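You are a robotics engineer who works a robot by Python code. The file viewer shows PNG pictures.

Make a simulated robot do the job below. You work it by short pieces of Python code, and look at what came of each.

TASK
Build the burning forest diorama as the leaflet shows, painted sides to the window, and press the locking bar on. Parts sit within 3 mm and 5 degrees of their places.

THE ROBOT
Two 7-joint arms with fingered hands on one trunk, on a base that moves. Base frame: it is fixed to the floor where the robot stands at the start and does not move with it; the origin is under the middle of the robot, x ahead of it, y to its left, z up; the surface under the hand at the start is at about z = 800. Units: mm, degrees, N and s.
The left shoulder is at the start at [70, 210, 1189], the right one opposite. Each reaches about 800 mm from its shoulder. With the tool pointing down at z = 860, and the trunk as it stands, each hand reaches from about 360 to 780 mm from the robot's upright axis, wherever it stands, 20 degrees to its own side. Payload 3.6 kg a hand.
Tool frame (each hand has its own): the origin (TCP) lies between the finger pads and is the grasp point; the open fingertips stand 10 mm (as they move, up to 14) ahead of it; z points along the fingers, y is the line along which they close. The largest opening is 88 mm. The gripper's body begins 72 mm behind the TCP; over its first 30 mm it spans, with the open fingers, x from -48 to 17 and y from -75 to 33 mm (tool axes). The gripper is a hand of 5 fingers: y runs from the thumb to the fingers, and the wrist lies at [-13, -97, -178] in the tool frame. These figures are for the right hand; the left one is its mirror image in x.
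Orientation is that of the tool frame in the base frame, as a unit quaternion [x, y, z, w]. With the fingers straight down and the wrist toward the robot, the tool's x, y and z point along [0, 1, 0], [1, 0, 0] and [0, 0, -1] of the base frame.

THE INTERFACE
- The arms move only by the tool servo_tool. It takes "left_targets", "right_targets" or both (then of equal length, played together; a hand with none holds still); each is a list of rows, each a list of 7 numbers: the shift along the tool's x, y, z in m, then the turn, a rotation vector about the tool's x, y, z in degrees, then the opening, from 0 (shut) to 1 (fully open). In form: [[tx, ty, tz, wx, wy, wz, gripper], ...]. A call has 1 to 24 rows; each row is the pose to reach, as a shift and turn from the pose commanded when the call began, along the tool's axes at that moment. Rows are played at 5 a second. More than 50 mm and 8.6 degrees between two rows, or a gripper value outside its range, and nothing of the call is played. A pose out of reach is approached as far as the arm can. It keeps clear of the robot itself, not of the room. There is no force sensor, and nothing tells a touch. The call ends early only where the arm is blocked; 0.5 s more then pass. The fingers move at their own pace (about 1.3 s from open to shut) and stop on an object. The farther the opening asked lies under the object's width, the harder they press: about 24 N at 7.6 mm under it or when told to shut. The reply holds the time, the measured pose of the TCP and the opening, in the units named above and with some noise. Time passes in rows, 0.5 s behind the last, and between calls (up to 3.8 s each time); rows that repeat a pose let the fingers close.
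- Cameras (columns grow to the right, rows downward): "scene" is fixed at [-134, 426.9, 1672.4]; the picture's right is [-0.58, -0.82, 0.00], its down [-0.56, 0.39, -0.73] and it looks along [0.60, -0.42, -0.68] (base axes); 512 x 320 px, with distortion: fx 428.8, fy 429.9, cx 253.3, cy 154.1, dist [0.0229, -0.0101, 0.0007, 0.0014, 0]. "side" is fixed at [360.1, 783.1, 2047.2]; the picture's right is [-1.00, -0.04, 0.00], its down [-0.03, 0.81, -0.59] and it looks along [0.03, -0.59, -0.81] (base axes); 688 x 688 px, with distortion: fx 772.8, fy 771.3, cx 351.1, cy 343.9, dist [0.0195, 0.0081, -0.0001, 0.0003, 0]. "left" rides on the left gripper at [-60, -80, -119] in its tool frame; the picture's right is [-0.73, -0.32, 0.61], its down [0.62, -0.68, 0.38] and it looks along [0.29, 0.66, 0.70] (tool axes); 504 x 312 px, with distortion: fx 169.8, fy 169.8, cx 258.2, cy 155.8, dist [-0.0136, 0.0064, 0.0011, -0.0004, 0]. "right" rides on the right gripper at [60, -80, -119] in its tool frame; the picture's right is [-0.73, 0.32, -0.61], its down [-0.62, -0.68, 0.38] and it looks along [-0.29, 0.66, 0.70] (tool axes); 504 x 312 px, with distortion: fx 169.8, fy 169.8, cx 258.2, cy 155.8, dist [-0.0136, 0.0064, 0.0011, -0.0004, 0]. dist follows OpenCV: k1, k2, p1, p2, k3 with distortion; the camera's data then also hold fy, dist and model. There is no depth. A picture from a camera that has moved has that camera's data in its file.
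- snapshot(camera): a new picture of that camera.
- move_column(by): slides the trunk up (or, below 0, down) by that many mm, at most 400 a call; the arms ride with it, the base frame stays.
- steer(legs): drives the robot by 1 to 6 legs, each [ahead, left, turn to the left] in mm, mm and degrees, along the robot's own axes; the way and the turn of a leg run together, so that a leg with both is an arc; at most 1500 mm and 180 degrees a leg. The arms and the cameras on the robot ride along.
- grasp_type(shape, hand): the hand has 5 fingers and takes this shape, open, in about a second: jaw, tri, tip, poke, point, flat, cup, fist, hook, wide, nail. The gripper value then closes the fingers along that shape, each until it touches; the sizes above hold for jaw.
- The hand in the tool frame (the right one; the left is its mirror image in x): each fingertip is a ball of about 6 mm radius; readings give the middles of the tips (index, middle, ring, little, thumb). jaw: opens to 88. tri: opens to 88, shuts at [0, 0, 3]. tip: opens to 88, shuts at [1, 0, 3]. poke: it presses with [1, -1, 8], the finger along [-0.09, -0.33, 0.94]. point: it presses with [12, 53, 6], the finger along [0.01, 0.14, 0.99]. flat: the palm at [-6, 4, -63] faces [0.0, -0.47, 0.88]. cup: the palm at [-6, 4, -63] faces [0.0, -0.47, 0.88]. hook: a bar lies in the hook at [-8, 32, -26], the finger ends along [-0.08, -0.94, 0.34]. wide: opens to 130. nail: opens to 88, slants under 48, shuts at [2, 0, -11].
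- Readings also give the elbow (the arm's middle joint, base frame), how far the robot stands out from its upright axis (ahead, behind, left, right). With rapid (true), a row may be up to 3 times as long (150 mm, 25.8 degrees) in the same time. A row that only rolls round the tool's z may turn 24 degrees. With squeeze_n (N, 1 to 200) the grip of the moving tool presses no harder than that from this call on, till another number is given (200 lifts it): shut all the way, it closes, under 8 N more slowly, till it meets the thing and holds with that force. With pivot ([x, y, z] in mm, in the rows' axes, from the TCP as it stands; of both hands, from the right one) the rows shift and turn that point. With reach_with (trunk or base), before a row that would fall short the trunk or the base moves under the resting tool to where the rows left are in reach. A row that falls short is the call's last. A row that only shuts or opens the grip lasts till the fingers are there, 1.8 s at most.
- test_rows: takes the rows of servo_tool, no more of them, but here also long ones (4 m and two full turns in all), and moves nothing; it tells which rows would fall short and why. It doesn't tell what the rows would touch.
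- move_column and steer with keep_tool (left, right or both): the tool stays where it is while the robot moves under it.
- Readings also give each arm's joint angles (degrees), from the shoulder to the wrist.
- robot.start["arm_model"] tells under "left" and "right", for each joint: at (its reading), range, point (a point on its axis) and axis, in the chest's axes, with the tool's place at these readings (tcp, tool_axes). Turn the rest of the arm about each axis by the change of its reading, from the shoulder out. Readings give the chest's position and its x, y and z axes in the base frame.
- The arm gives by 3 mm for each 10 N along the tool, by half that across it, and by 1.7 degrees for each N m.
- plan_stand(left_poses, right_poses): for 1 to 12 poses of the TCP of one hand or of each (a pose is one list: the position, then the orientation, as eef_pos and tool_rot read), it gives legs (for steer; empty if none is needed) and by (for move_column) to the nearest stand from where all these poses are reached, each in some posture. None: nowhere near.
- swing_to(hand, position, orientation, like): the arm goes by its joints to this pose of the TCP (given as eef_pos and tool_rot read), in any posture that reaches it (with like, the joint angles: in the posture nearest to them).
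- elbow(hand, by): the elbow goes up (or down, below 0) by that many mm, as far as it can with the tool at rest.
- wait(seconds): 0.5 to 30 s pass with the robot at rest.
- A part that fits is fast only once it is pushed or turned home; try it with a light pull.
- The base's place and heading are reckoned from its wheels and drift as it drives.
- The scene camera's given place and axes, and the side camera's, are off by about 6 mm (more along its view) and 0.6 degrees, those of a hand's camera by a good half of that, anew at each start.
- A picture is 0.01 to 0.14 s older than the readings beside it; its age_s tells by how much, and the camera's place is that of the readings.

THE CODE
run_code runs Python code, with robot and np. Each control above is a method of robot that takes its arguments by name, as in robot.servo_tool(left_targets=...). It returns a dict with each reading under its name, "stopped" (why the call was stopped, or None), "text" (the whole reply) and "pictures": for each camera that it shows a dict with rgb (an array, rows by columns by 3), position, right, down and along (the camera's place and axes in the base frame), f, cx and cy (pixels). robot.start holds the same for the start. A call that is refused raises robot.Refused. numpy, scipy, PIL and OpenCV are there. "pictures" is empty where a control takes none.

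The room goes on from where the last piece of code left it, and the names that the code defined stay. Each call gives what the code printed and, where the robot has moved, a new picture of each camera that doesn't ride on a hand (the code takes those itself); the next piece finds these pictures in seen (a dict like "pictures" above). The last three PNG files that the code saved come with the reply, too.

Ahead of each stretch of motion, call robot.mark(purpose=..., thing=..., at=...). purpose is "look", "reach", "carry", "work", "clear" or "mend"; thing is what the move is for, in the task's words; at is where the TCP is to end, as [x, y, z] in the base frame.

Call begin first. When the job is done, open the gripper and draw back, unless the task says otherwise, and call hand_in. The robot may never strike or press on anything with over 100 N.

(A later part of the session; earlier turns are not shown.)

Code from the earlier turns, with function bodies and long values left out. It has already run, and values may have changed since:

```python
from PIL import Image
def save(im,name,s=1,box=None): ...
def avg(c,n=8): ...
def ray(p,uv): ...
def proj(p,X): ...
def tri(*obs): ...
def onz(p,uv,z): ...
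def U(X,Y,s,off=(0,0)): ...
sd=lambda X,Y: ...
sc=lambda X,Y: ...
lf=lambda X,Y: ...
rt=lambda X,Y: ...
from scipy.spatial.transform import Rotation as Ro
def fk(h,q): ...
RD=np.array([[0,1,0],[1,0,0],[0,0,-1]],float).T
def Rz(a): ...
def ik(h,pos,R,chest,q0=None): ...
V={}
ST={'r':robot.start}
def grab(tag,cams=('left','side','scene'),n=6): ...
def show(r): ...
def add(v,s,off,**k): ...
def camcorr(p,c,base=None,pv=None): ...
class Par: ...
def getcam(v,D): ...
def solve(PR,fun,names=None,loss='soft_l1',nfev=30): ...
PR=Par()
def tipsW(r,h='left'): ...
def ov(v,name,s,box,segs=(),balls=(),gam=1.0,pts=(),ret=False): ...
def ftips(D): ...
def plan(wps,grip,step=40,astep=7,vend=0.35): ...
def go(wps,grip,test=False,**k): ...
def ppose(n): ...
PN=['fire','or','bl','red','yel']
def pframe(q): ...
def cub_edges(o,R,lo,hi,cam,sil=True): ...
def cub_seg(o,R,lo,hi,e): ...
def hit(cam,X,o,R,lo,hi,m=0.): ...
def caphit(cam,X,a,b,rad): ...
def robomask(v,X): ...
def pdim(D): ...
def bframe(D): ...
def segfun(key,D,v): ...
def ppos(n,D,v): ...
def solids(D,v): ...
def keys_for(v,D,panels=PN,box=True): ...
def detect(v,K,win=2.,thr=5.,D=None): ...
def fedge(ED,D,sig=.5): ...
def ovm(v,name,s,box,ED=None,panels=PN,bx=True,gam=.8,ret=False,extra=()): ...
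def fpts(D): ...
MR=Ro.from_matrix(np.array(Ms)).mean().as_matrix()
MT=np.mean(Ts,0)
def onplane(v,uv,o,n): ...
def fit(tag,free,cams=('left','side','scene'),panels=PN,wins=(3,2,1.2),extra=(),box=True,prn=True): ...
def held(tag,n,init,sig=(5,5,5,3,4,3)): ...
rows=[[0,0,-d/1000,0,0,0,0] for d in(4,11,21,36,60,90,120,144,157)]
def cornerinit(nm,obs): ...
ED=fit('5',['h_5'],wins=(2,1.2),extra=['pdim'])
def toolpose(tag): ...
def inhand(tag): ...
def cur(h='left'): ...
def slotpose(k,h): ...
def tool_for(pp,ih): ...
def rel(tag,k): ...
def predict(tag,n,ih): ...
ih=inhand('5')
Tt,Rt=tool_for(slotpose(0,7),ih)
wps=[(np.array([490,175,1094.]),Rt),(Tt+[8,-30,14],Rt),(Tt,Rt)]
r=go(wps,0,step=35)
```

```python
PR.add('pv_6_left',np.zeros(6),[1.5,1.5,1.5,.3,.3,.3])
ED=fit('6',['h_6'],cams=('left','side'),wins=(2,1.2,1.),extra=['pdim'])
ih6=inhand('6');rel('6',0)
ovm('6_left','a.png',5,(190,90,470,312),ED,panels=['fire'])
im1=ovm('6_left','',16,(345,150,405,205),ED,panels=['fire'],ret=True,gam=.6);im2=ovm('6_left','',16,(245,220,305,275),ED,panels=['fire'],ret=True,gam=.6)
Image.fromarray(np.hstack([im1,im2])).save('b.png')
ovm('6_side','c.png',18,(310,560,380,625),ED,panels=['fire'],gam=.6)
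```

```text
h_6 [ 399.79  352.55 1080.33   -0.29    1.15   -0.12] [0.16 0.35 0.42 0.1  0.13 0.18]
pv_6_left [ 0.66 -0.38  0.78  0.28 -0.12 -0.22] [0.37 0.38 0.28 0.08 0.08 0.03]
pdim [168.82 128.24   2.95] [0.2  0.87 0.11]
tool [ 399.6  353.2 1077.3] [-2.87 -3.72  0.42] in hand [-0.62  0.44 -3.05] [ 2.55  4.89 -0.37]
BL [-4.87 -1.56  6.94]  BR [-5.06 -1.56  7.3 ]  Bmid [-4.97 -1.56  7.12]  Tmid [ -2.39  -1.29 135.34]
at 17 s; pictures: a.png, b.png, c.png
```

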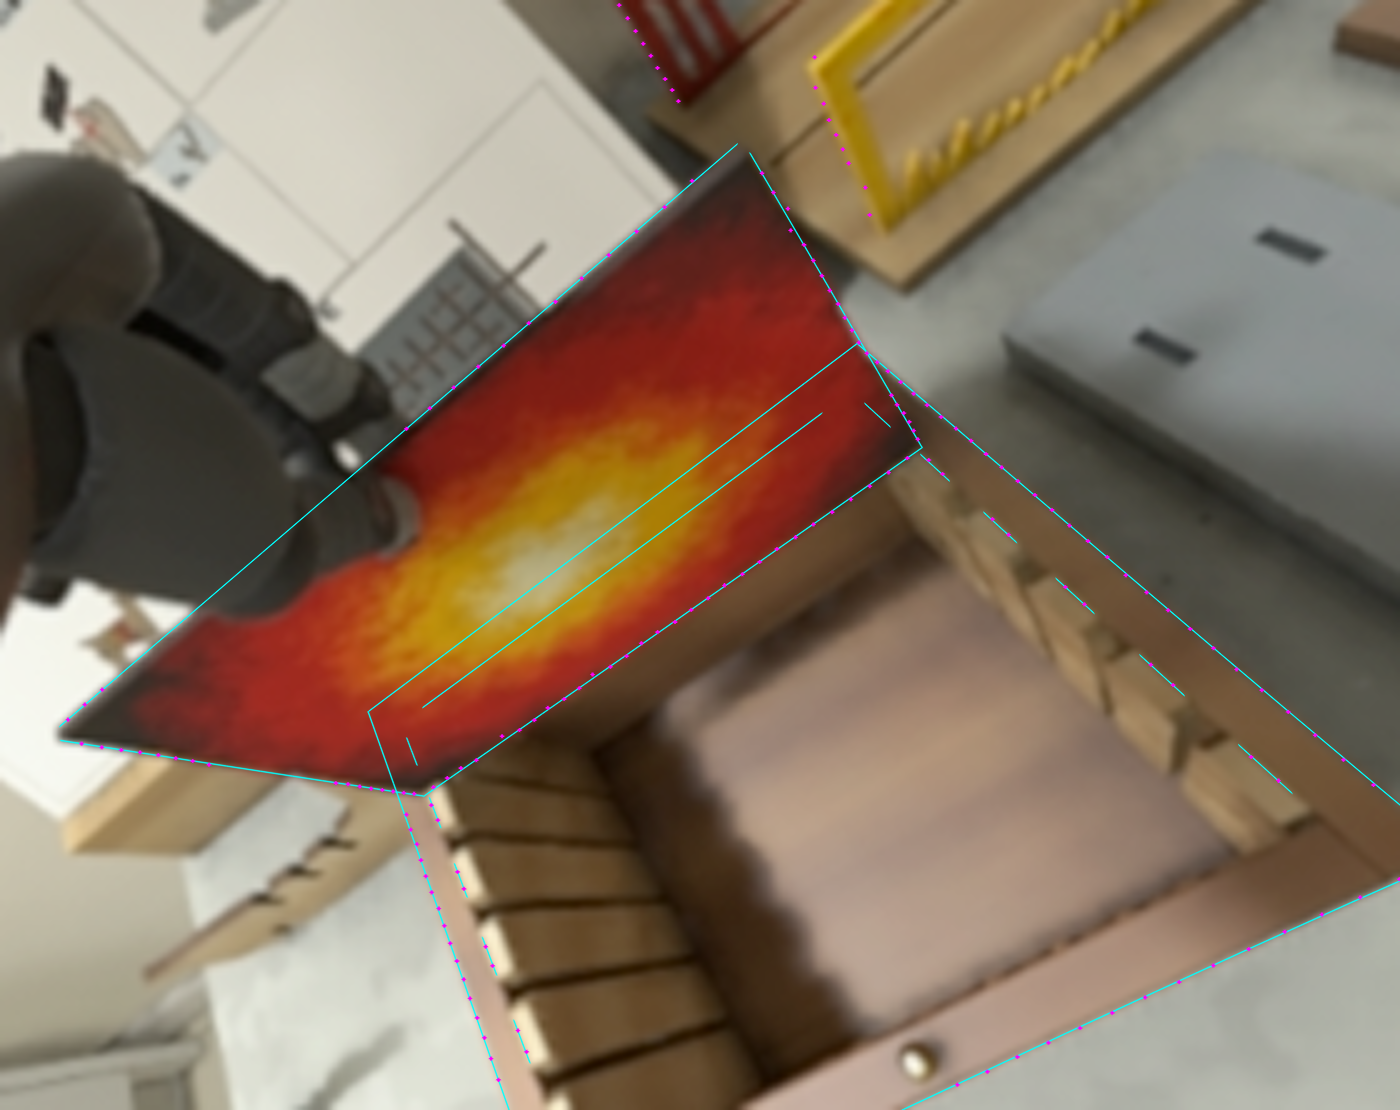

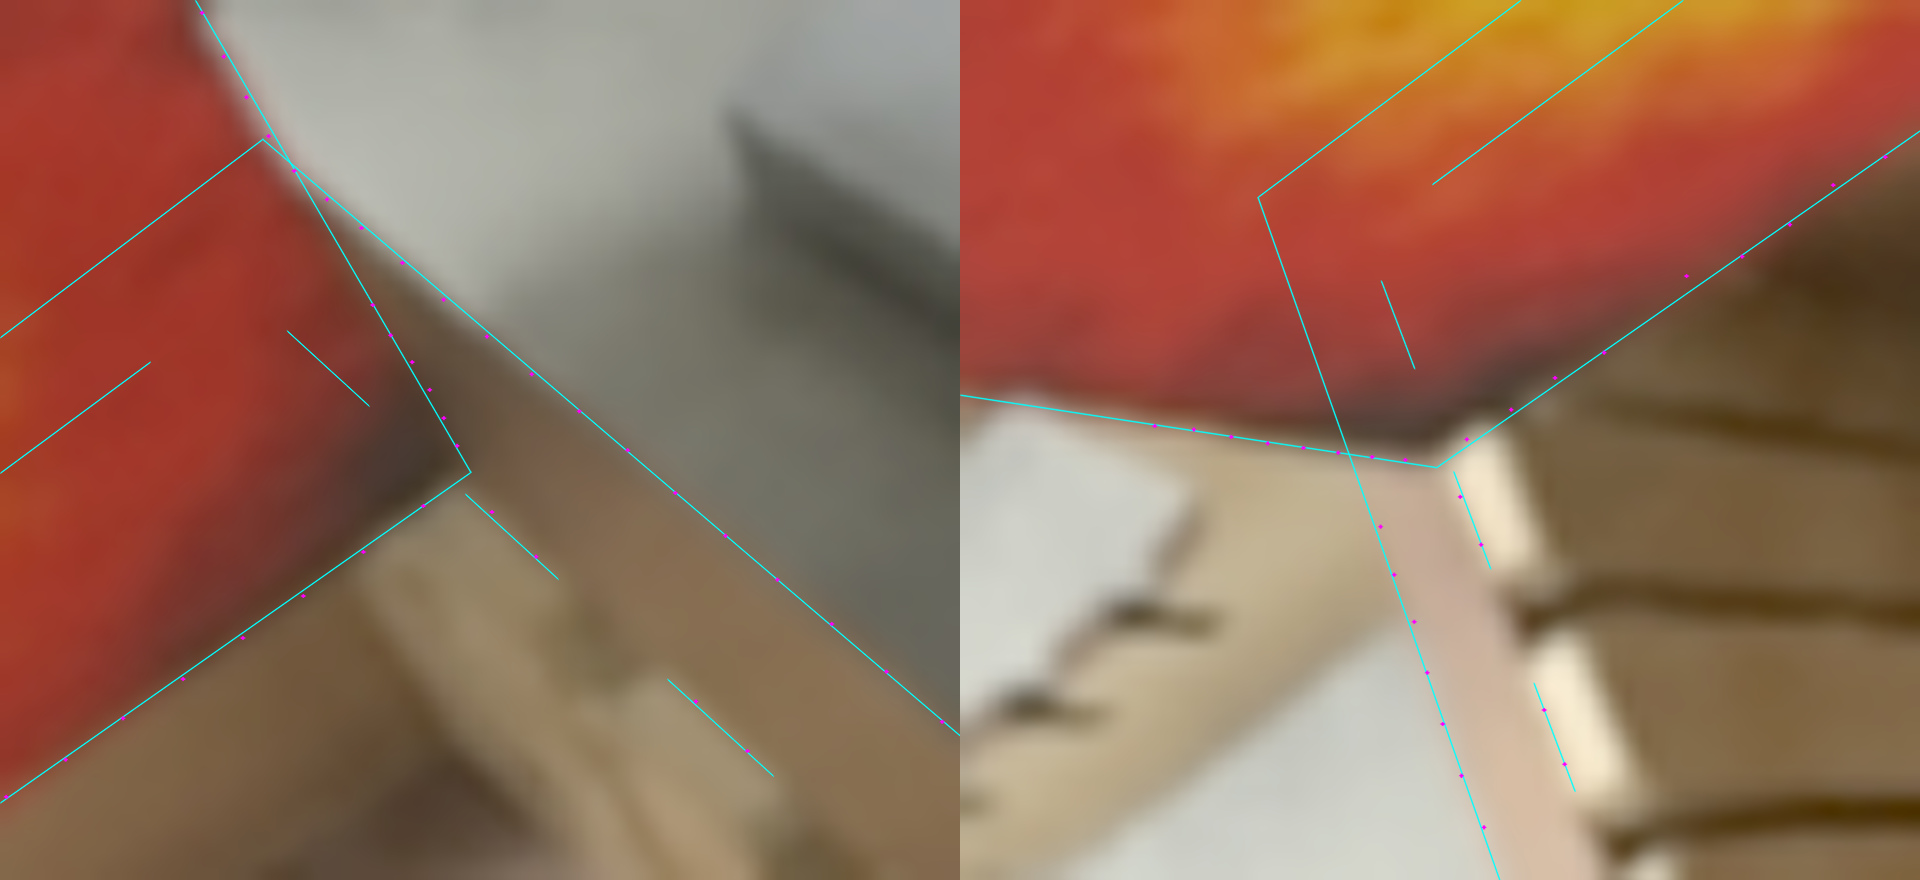

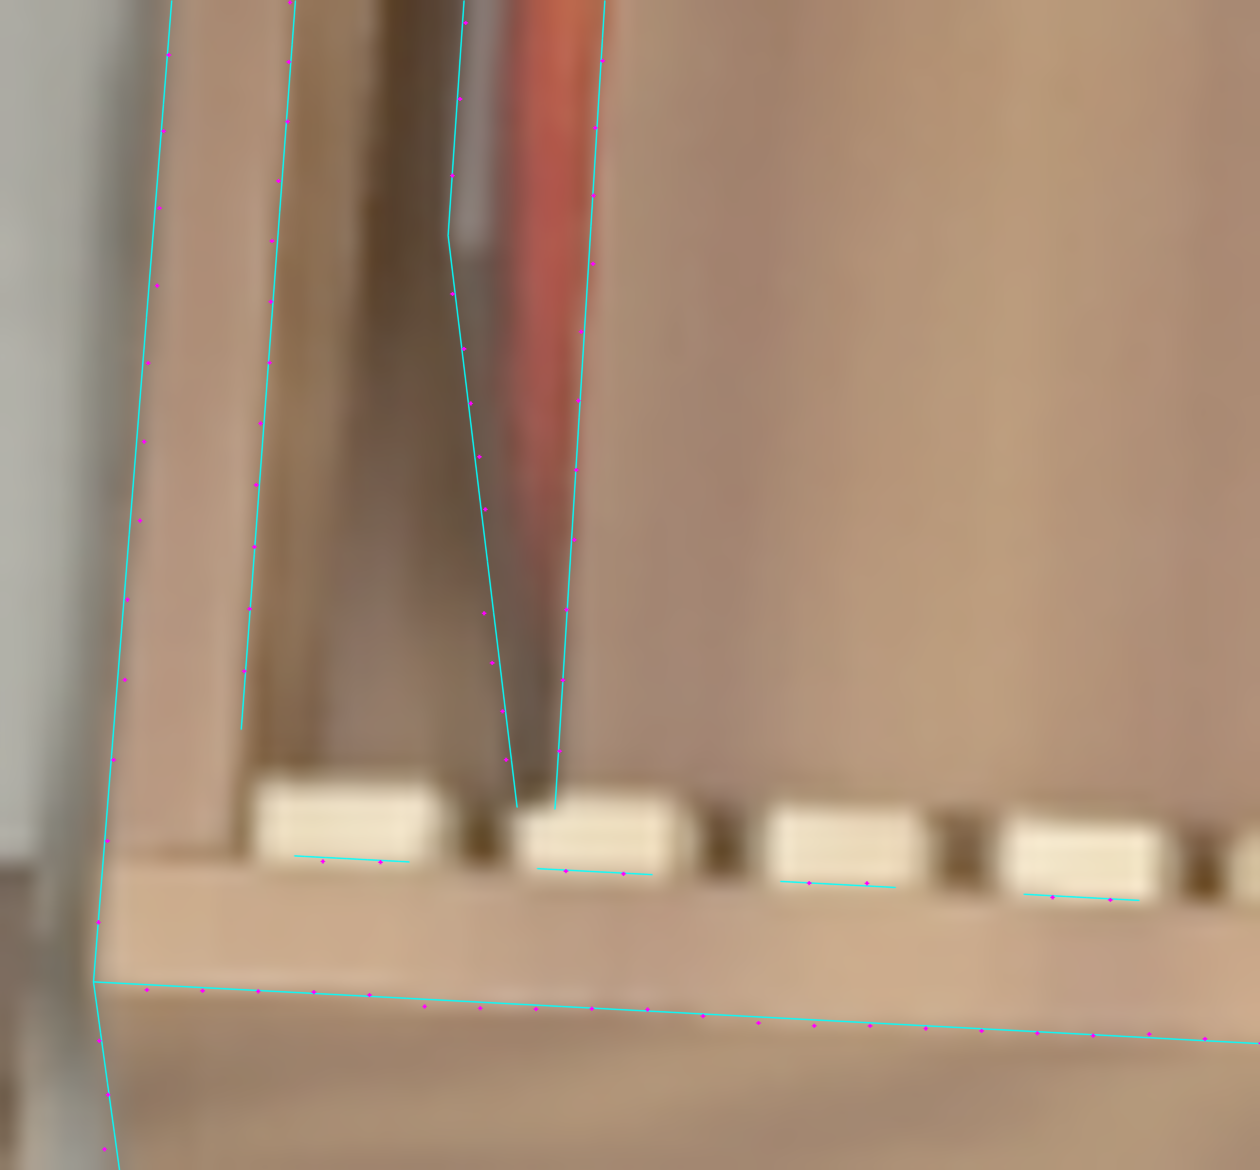

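```python
def relrows(tag,targets,g=0):
    T,R=toolpose(tag)
    return [list(R.T@(t-T)/1000)+list(np.degrees(Ro.from_matrix(R.T@Rr).as_rotvec()))+[g] for t,Rr in targets]
def meas(tag,n,ih,k,prev=None,pics=True,cams=('left','side')):
    grab(tag)
    PR.add('pv_'+tag+'_left',PR.v['pv_'+prev+'_left'] if prev else np.zeros(6),[1,1,1,.2,.2,.2] if prev else [1.5,1.5,1.5,.3,.3,.3])
    predict(tag,n,ih)
    ED=fit(tag,['h_'+tag],cams=cams,wins=(2.5,1.5,1.))
    ih=inhand(tag);rel(tag,k)
    if pics:
        ovm(tag+'_left','a.png',5,(190,60,490,312),ED,panels=[n]);ovm(tag+'_side','b.png',8,(300,440,430,650),ED,panels=[n])
    return ih
r=robot.servo_tool(left_targets=relrows('6',[tool_for(slotpose(0,3),ih6)]));show(r)
ih7=meas('7','fire',ih6,0,'6')
```

```text
t 18.0 stop None pos [402.0, 354.7, 1072.6] rot [0.722, 0.69, 0.03, 0.026] open 0.1 q [36.0, 107.2, -66.1, 116.1, 68.9, -18.1, 27.5] elbow [40.1, 387.9, 1395.2] chest [1.6, -117.8, 1336.1]
h_7 [ 402.65  354.54 1076.91   -0.23    0.31   -0.38] [0.16 0.32 0.38 0.1  0.09 0.17]
pv_7_left [-0.23  0.63  0.74 -0.09  0.05  0.01] [0.32 0.33 0.25 0.07 0.07 0.02]
tool [ 402.7  355.1 1073.6] [-2.73 -4.59  0.26] in hand [-0.58  0.28 -3.28] [ 2.48  4.9  -0.45]
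BL [-0.21 -0.16  3.11]  BR [-0.23 -0.15  4.24]  Bmid [-0.22 -0.16  3.67]  Tmid [  0.47   0.71 131.91]
at 18 s; pictures: scene, side, a.png, b.png
```

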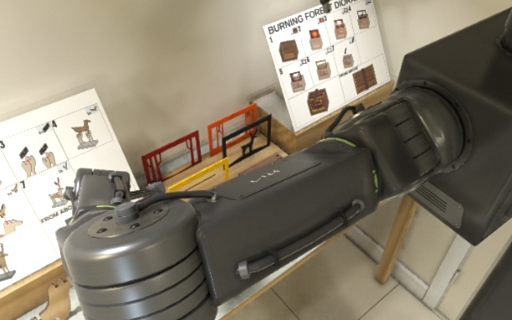

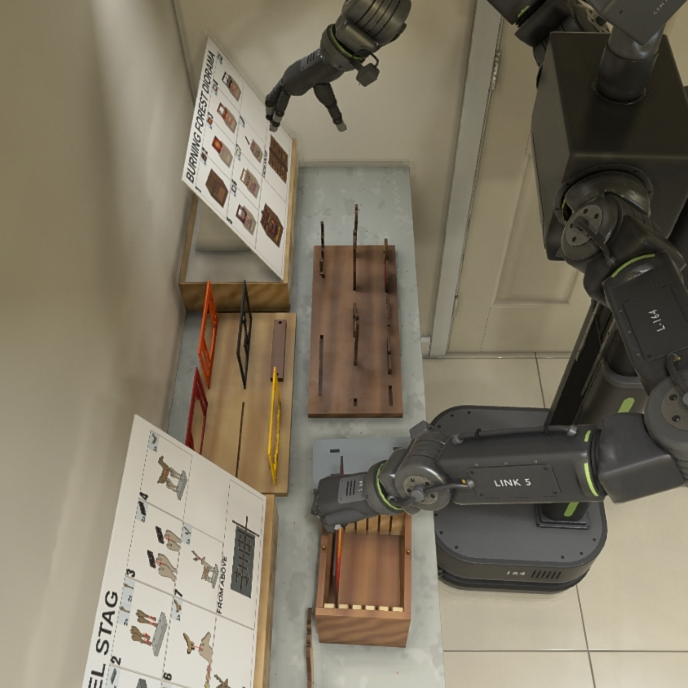

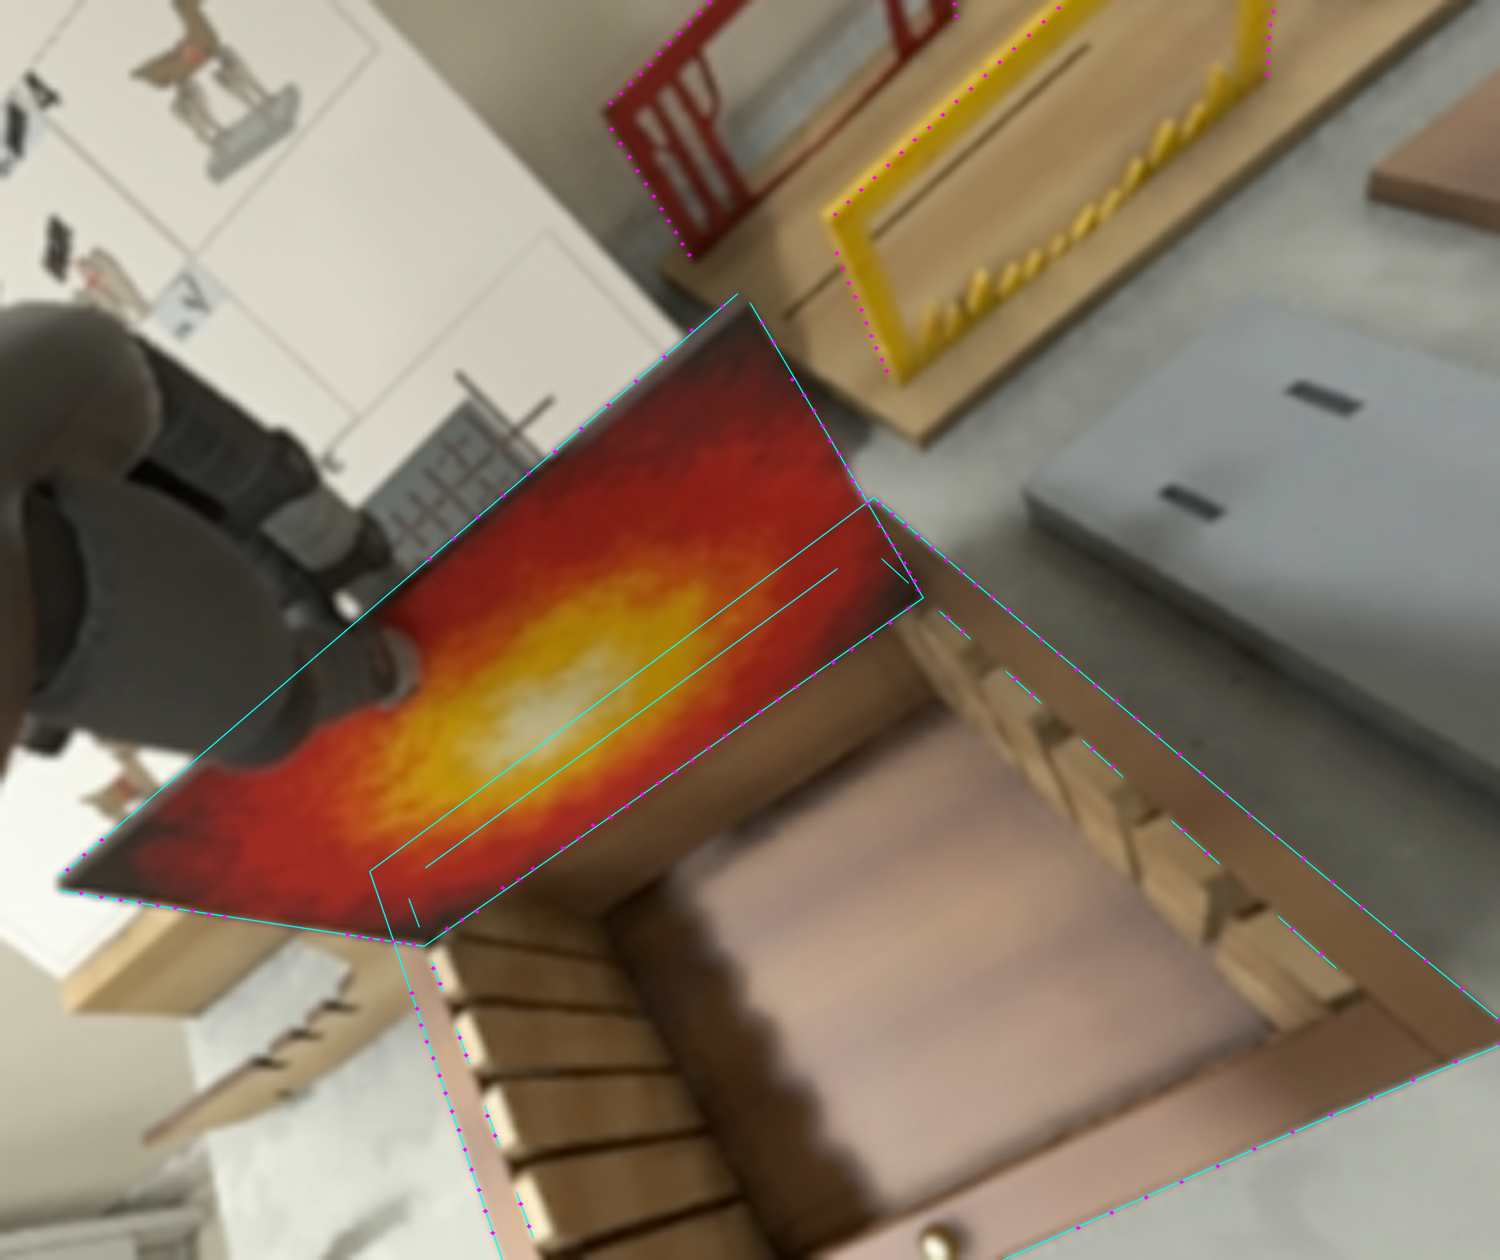

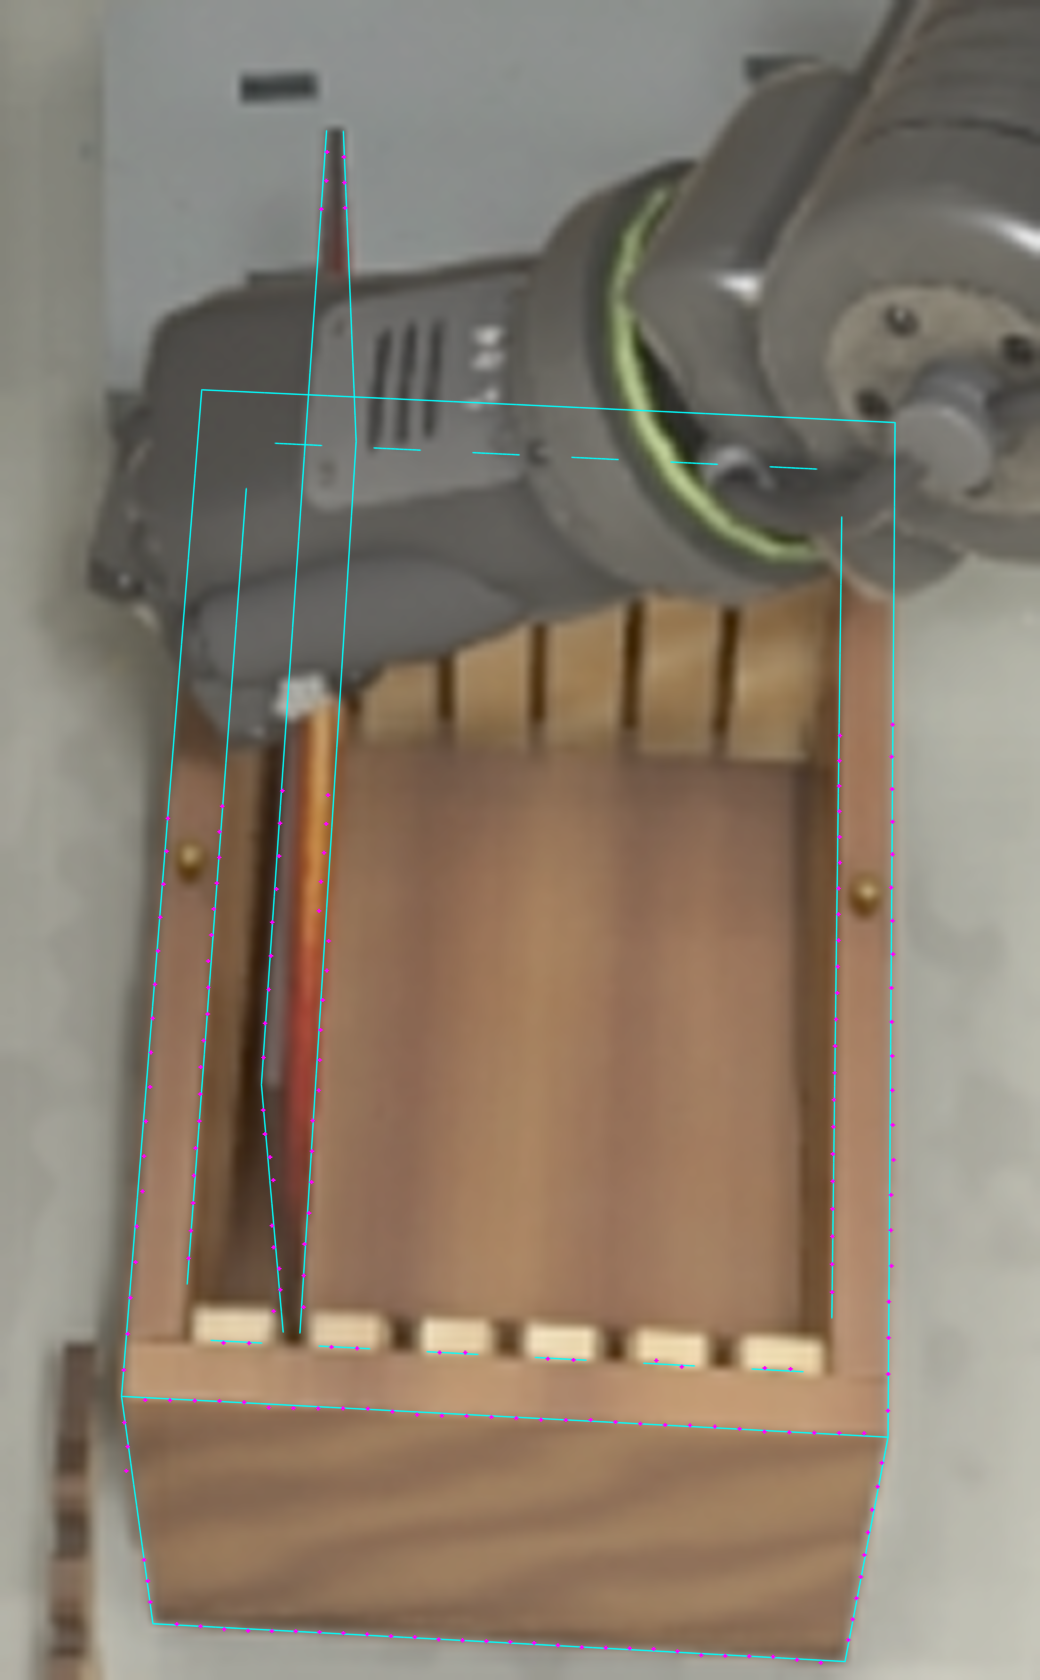

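```python
def down(tag,ds,dxy=(0,0),g=0):
    T,R=toolpose(tag);return relrows(tag,[(T+[dxy[0],dxy[1],-d],R) for d in ds],g)
r=robot.servo_tool(left_targets=down('7',[2.5,5,8,12,18],(.1,.1)));show(r);print(r['left_fingertips'])
ih8=meas('8','fire',ih7,0,'7')
```

```text
t 19.6 stop None pos [403.0, 355.1, 1055.2] rot [0.722, 0.691, 0.03, 0.027] open 0.1 q [36.3, 105.1, -68.6, 114.6, 63.8, -16.9, 31.0] elbow [46.8, 395.8, 1388.3] chest [1.6, -117.9, 1336.1]
[[-7.5, 5.4, 3.3], [7.2, 4.9, 3.2], [21.0, -4.5, -55.1], [30.7, -3.9, -58.8], [0.0, -3.6, 2.2]]
h_8 [ 403.61  353.94 1058.54   -0.43    0.63    0.02] [0.15 0.31 0.36 0.1  0.09 0.2 ]
pv_8_left [ 0.16 -0.16  0.16  0.24 -0.09 -0.07] [0.31 0.31 0.24 0.07 0.08 0.02]
tool [ 403.4  354.4 1055.6] [-2.79 -4.74  0.54] in hand [-0.43  0.48 -2.96] [ 2.32  5.38 -0.32]
BL [  0.32   0.17 -14.65]  BR [ -0.27   0.17 -14.73]  Bmid [  0.03   0.17 -14.69]  Tmid [  1.43   0.11 113.55]
at 20 s; pictures: scene, side, a.png, b.png
```

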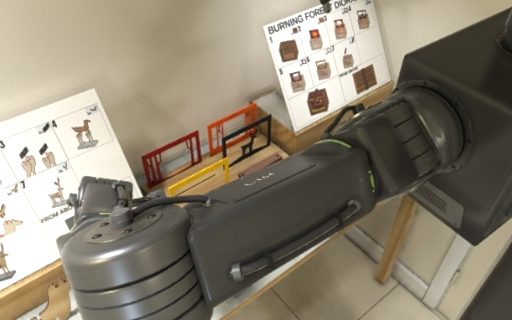

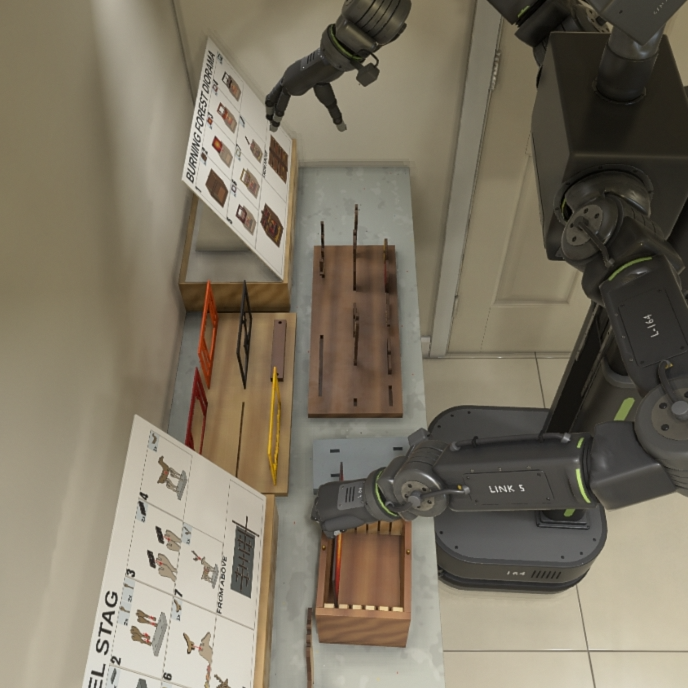

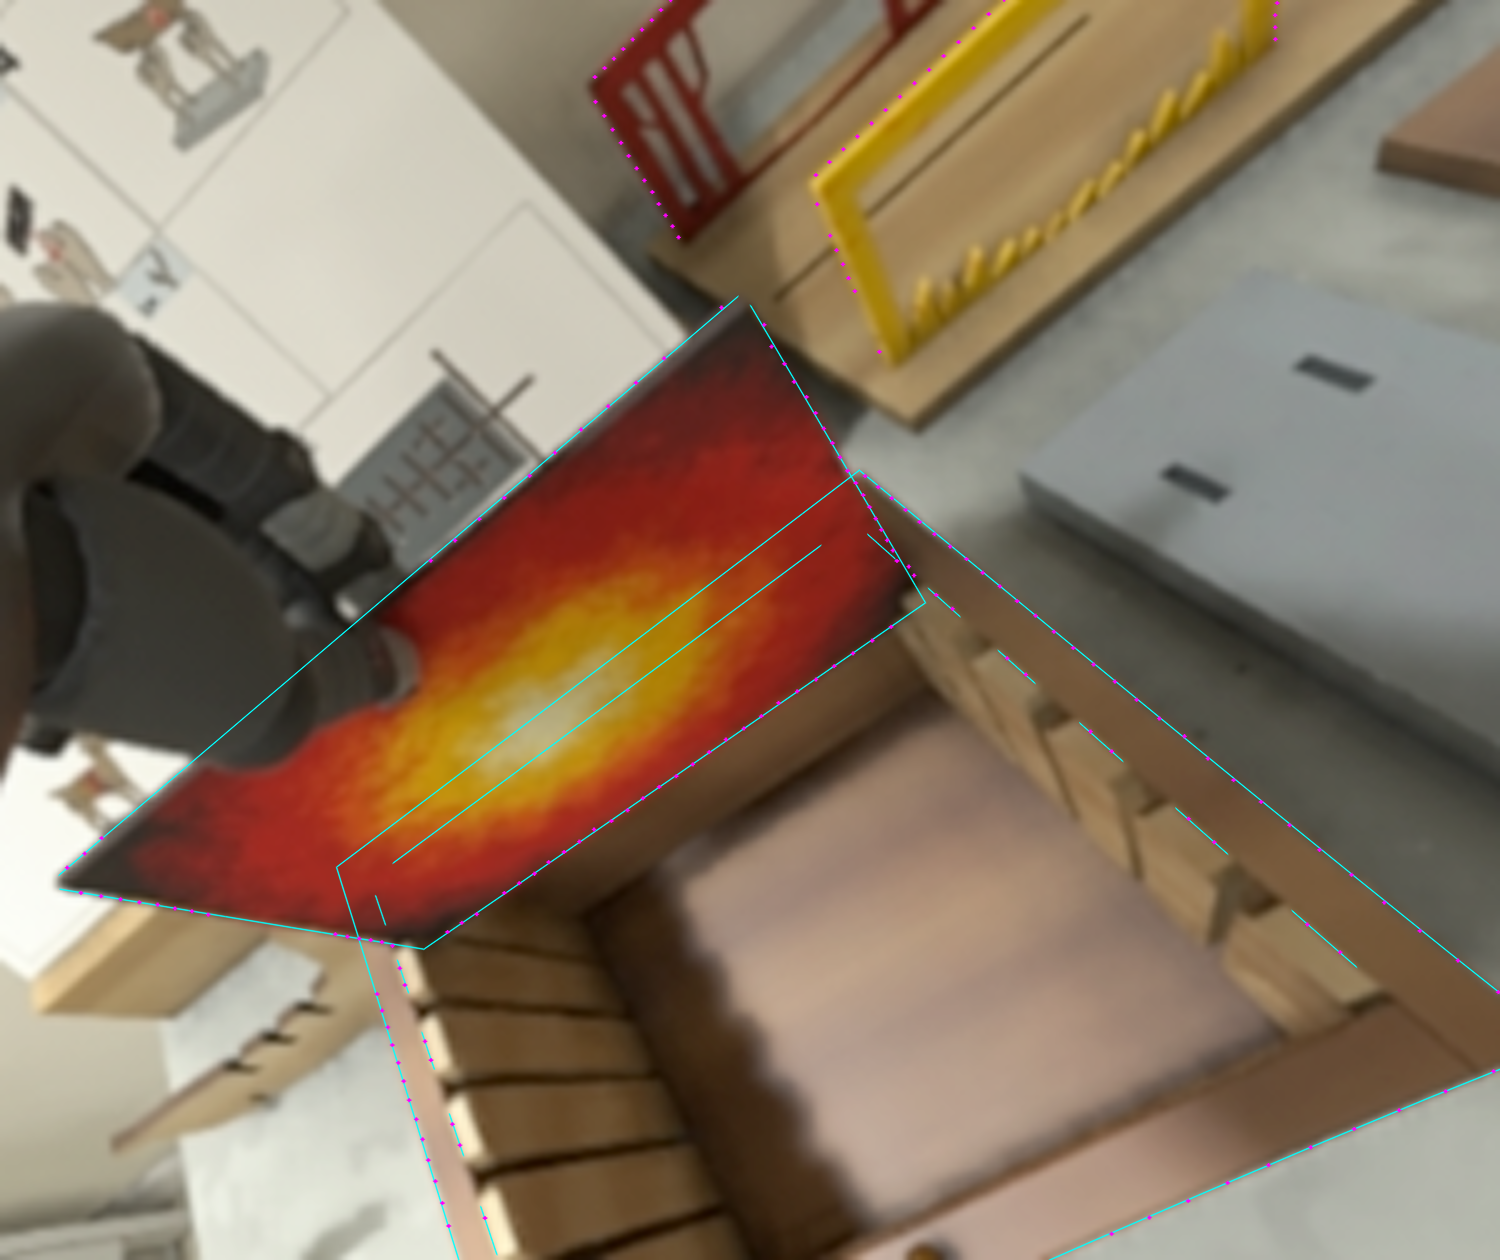

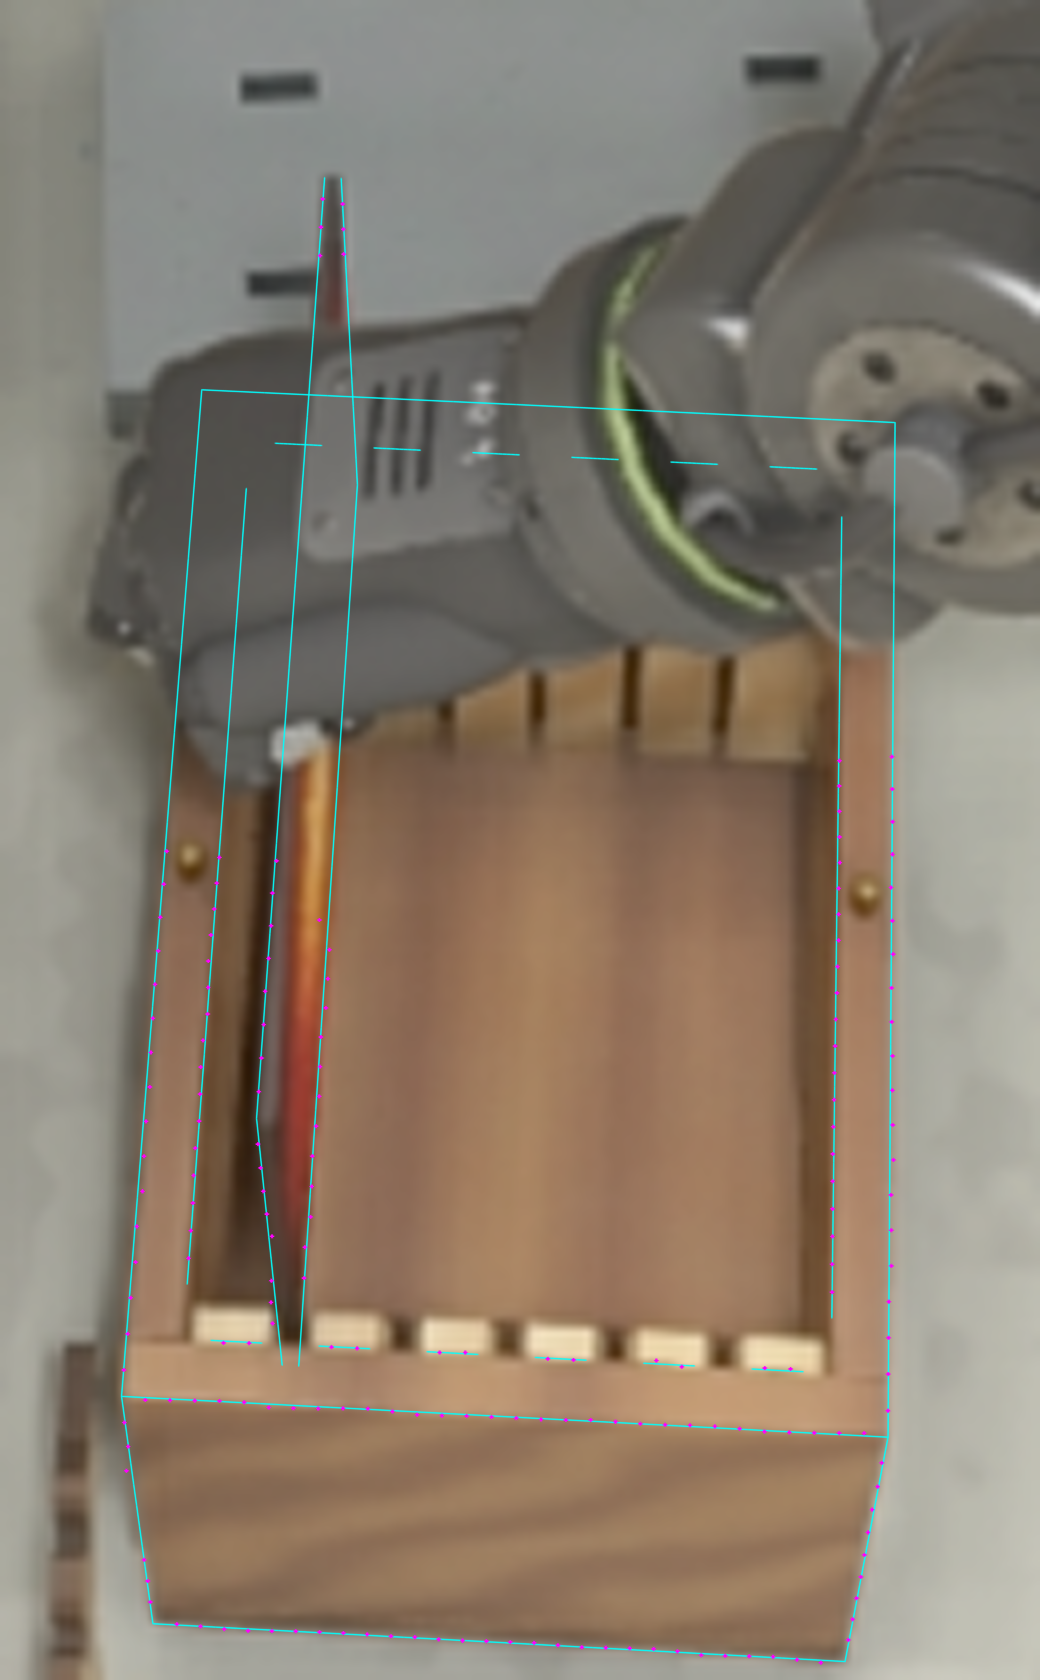

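```python
b,Rb=bframe(PR.v)
for xy in[(720,489),(820,494),(505,482),(300,470)]:
    print('rib foot',(Rb.T@(onplane('3_side',U(*xy,9,(305,480)),b+Rb@[0,-79.3,0],Rb[:,1])-b)).round(1))
for xy in[(608,915),(930,690),(770,800)]:
    print('back wall foot',(Rb.T@(onplane('7_left',U(*xy,5,(190,60)),b+Rb@[56.9,0,0],Rb[:,0])-b)).round(1))
for xy in[(385,520),(820,275),(600,400)]:
    print('back wall foot',(Rb.T@(onplane('0_left',U(*xy,6,(250,170)),b+Rb@[56.9,0,0],Rb[:,0])-b)).round(1))
print(Rb.T@(PR.v['pinB']-b),Rb.T@(PR.v['pinF']-b))
T,R=toolpose('8')
# grid in the index finger's plane, tool y and z
sg=[(T+R@[-7.5,y,-50],T+R@[-7.5,y,10]) for y in range(0,50,10)]+[(T+R@[-7.5,0,z],T+R@[-7.5,40,z]) for z in range(-50,11,10)]
ov('8_left','a.png',14,(195,110,295,215),segs=sg,balls=[(T+R@c,6) for c in np.array(ST['r']['left_fingertips'])[[0,1,4]]],gam=.55)
save(V['3_scene'],'b.png',14,(100,230,170,305))
```

```text
rib foot [ -30.   -79.3 -129.2]
rib foot [ -48.5  -79.3 -129.3]
rib foot [   9.8  -79.3 -131. ]
rib foot [  47.8  -79.3 -130. ]
back wall foot [  56.9   76.7 -135.7]
back wall foot [  56.9  -78.1 -123.4]
back wall foot [  56.9   -7.4 -127.1]
back wall foot [  56.9   79.7 -139.9]
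back wall foot [  56.9  -78.7 -129. ]
back wall foot [  56.9   -4.7 -135.6]
[61.97721351 -0.24291655  5.46895497] [-61.77731536  -0.08551955   5.46694435]
at 20 s; pictures: a.png, b.png
```

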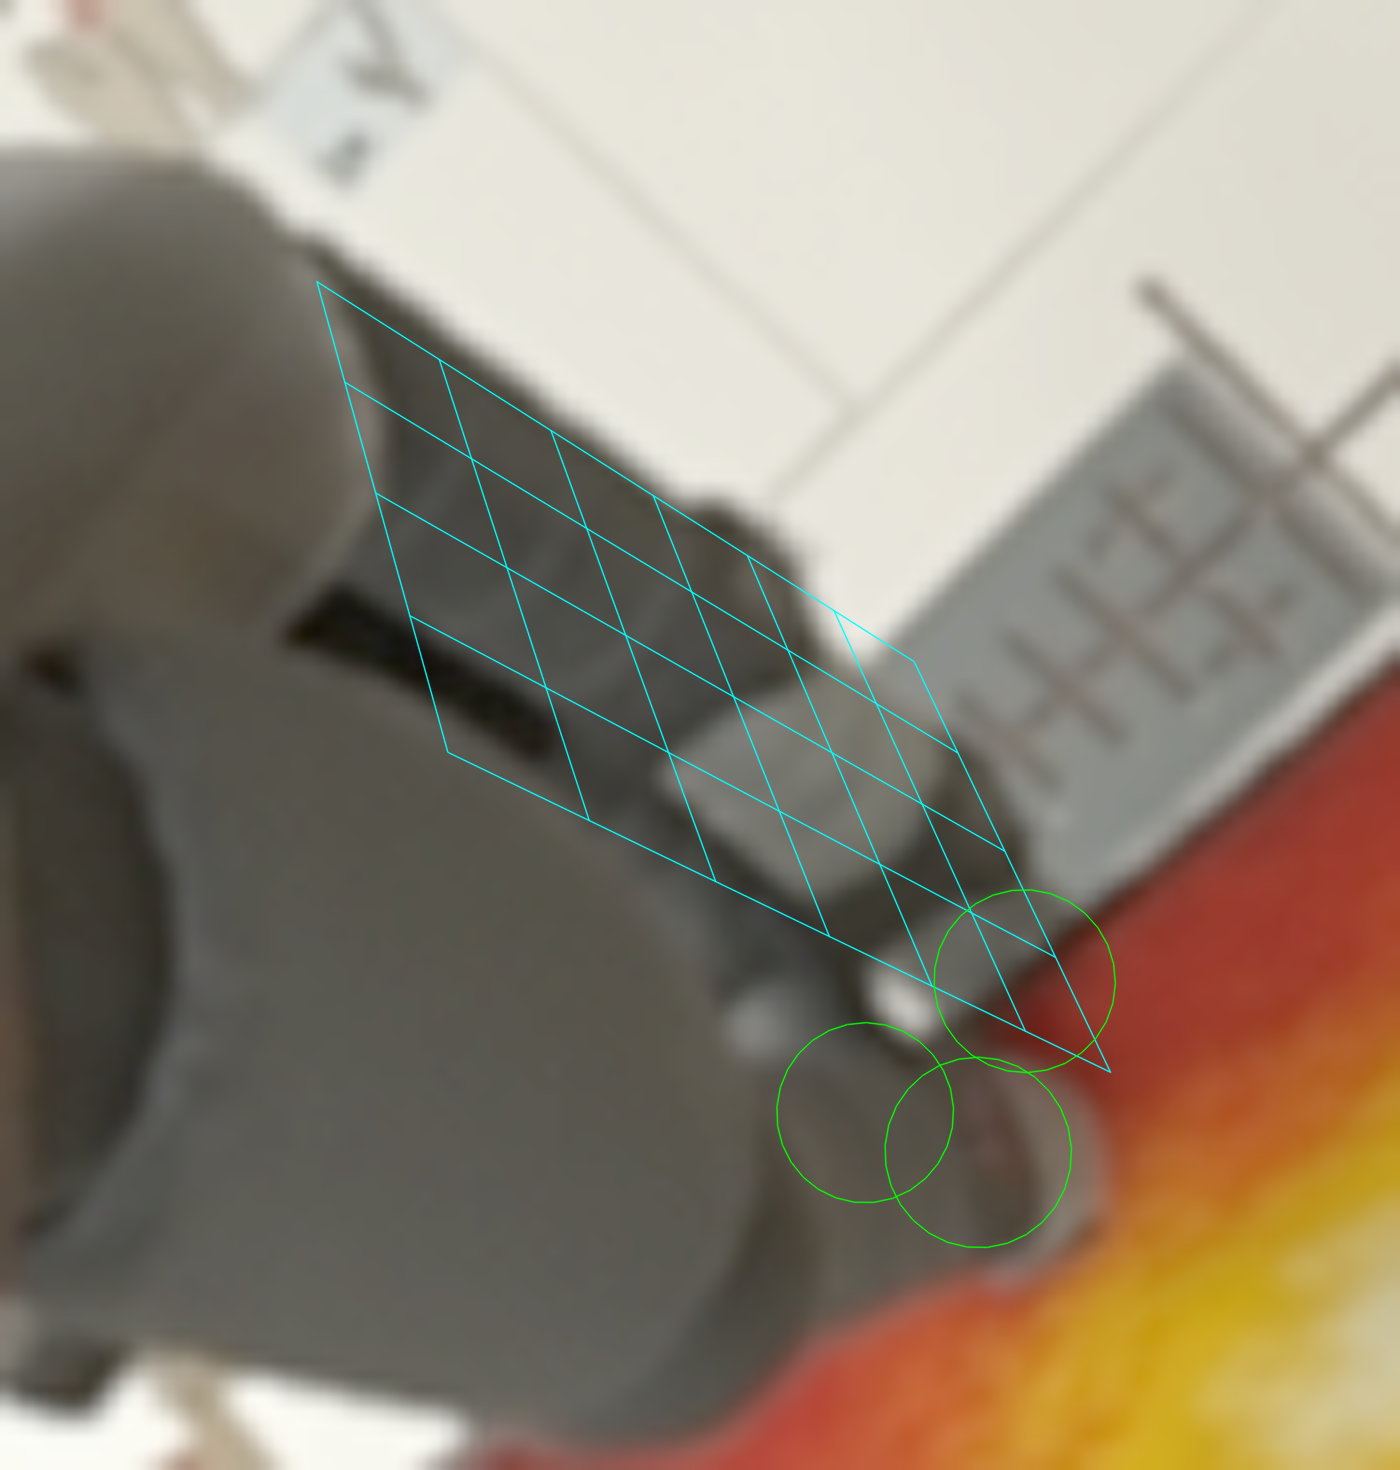

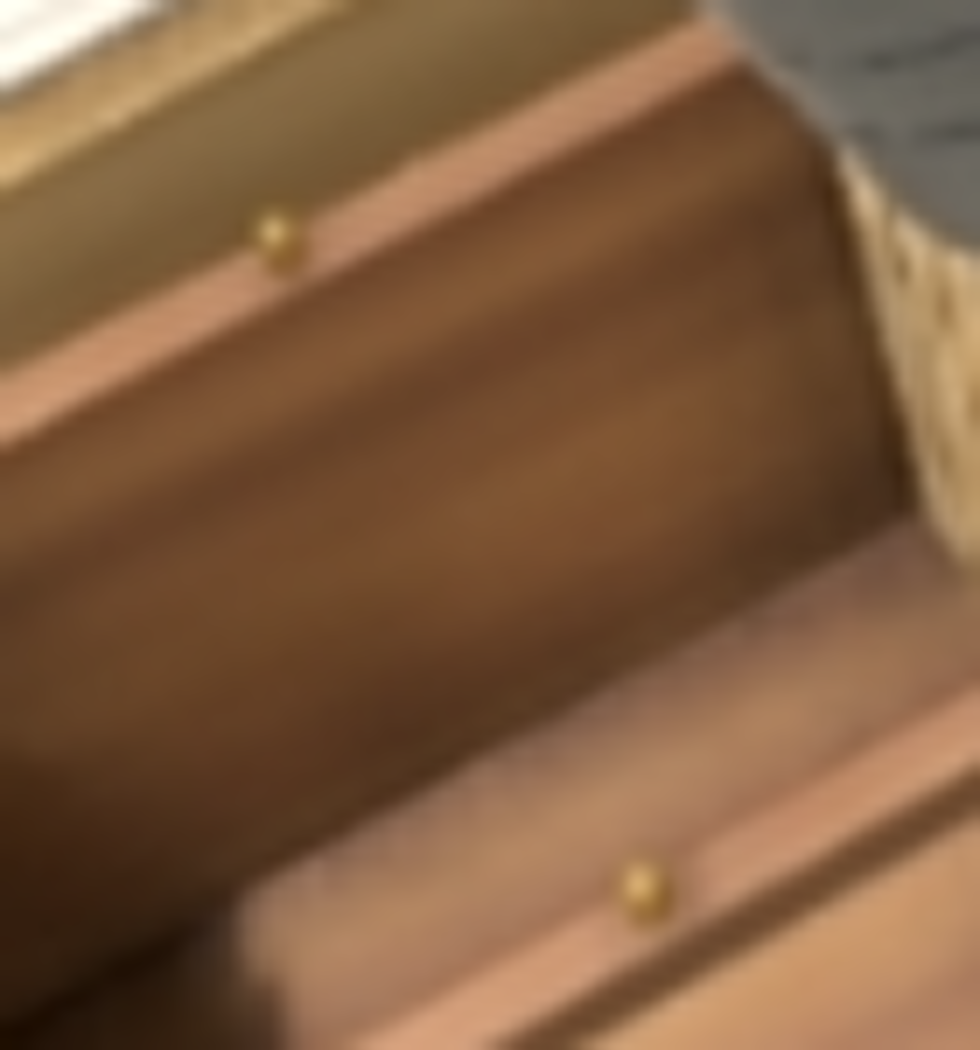

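```python
def slide(tag,k,top=8.,n=9,g=0):
    o,Rp=pframe(PR.v['h_'+tag]);b,Rb=bframe(PR.v);e=b+Rb@[(2-k)*19.,0,top]-o
    T,R=toolpose(tag);t=np.arange(1,n+1)/n;s=.4*t+.6*(3*t*t-2*t**3)
    return relrows(tag,[(T+np.r_[e[:2]*min(1,1.6*x),e[2]*x],R) for x in s],g)
r=robot.servo_tool(left_targets=slide('8',0));show(r);print(r['left_fingertips'])
ih9=meas('9','fire',ih8,0,'8')
```

```text
t 22.6 stop None pos [401.6, 356.3, 949.1] rot [0.722, 0.691, 0.03, 0.027] open 0.1 q [45.1, 92.2, -89.9, 103.6, 19.1, -10.5, 69.1] elbow [83.5, 396.1, 1326.7] chest [1.8, -118.0, 1336.1]
[[-7.5, 5.4, 3.3], [6.4, 4.4, 2.7], [21.0, -4.5, -55.1], [30.7, -3.9, -58.8], [-0.2, -4.8, 2.1]]
h_9 [401.78 353.7  953.62  -0.1    0.12  -0.03] [0.28 0.32 0.42 0.24 0.13 0.4 ]
pv_9_left [-0.34  0.44  1.33  0.07 -0.01 -0.1 ] [0.23 0.19 0.2  0.07 0.07 0.03]
tool [402.3 355.  949.9] [-2.67 -4.61  0.28] in hand [-1.29 -0.19 -3.8 ] [ 2.55  4.74 -0.11]
BL [  -0.85   -0.2  -119.66]  BR [  -0.48   -0.2  -119.57]  Bmid [  -0.67   -0.2  -119.61]  Tmid [-0.4  -0.13  8.63]
at 23 s; pictures: scene, side, a.png, b.png
```

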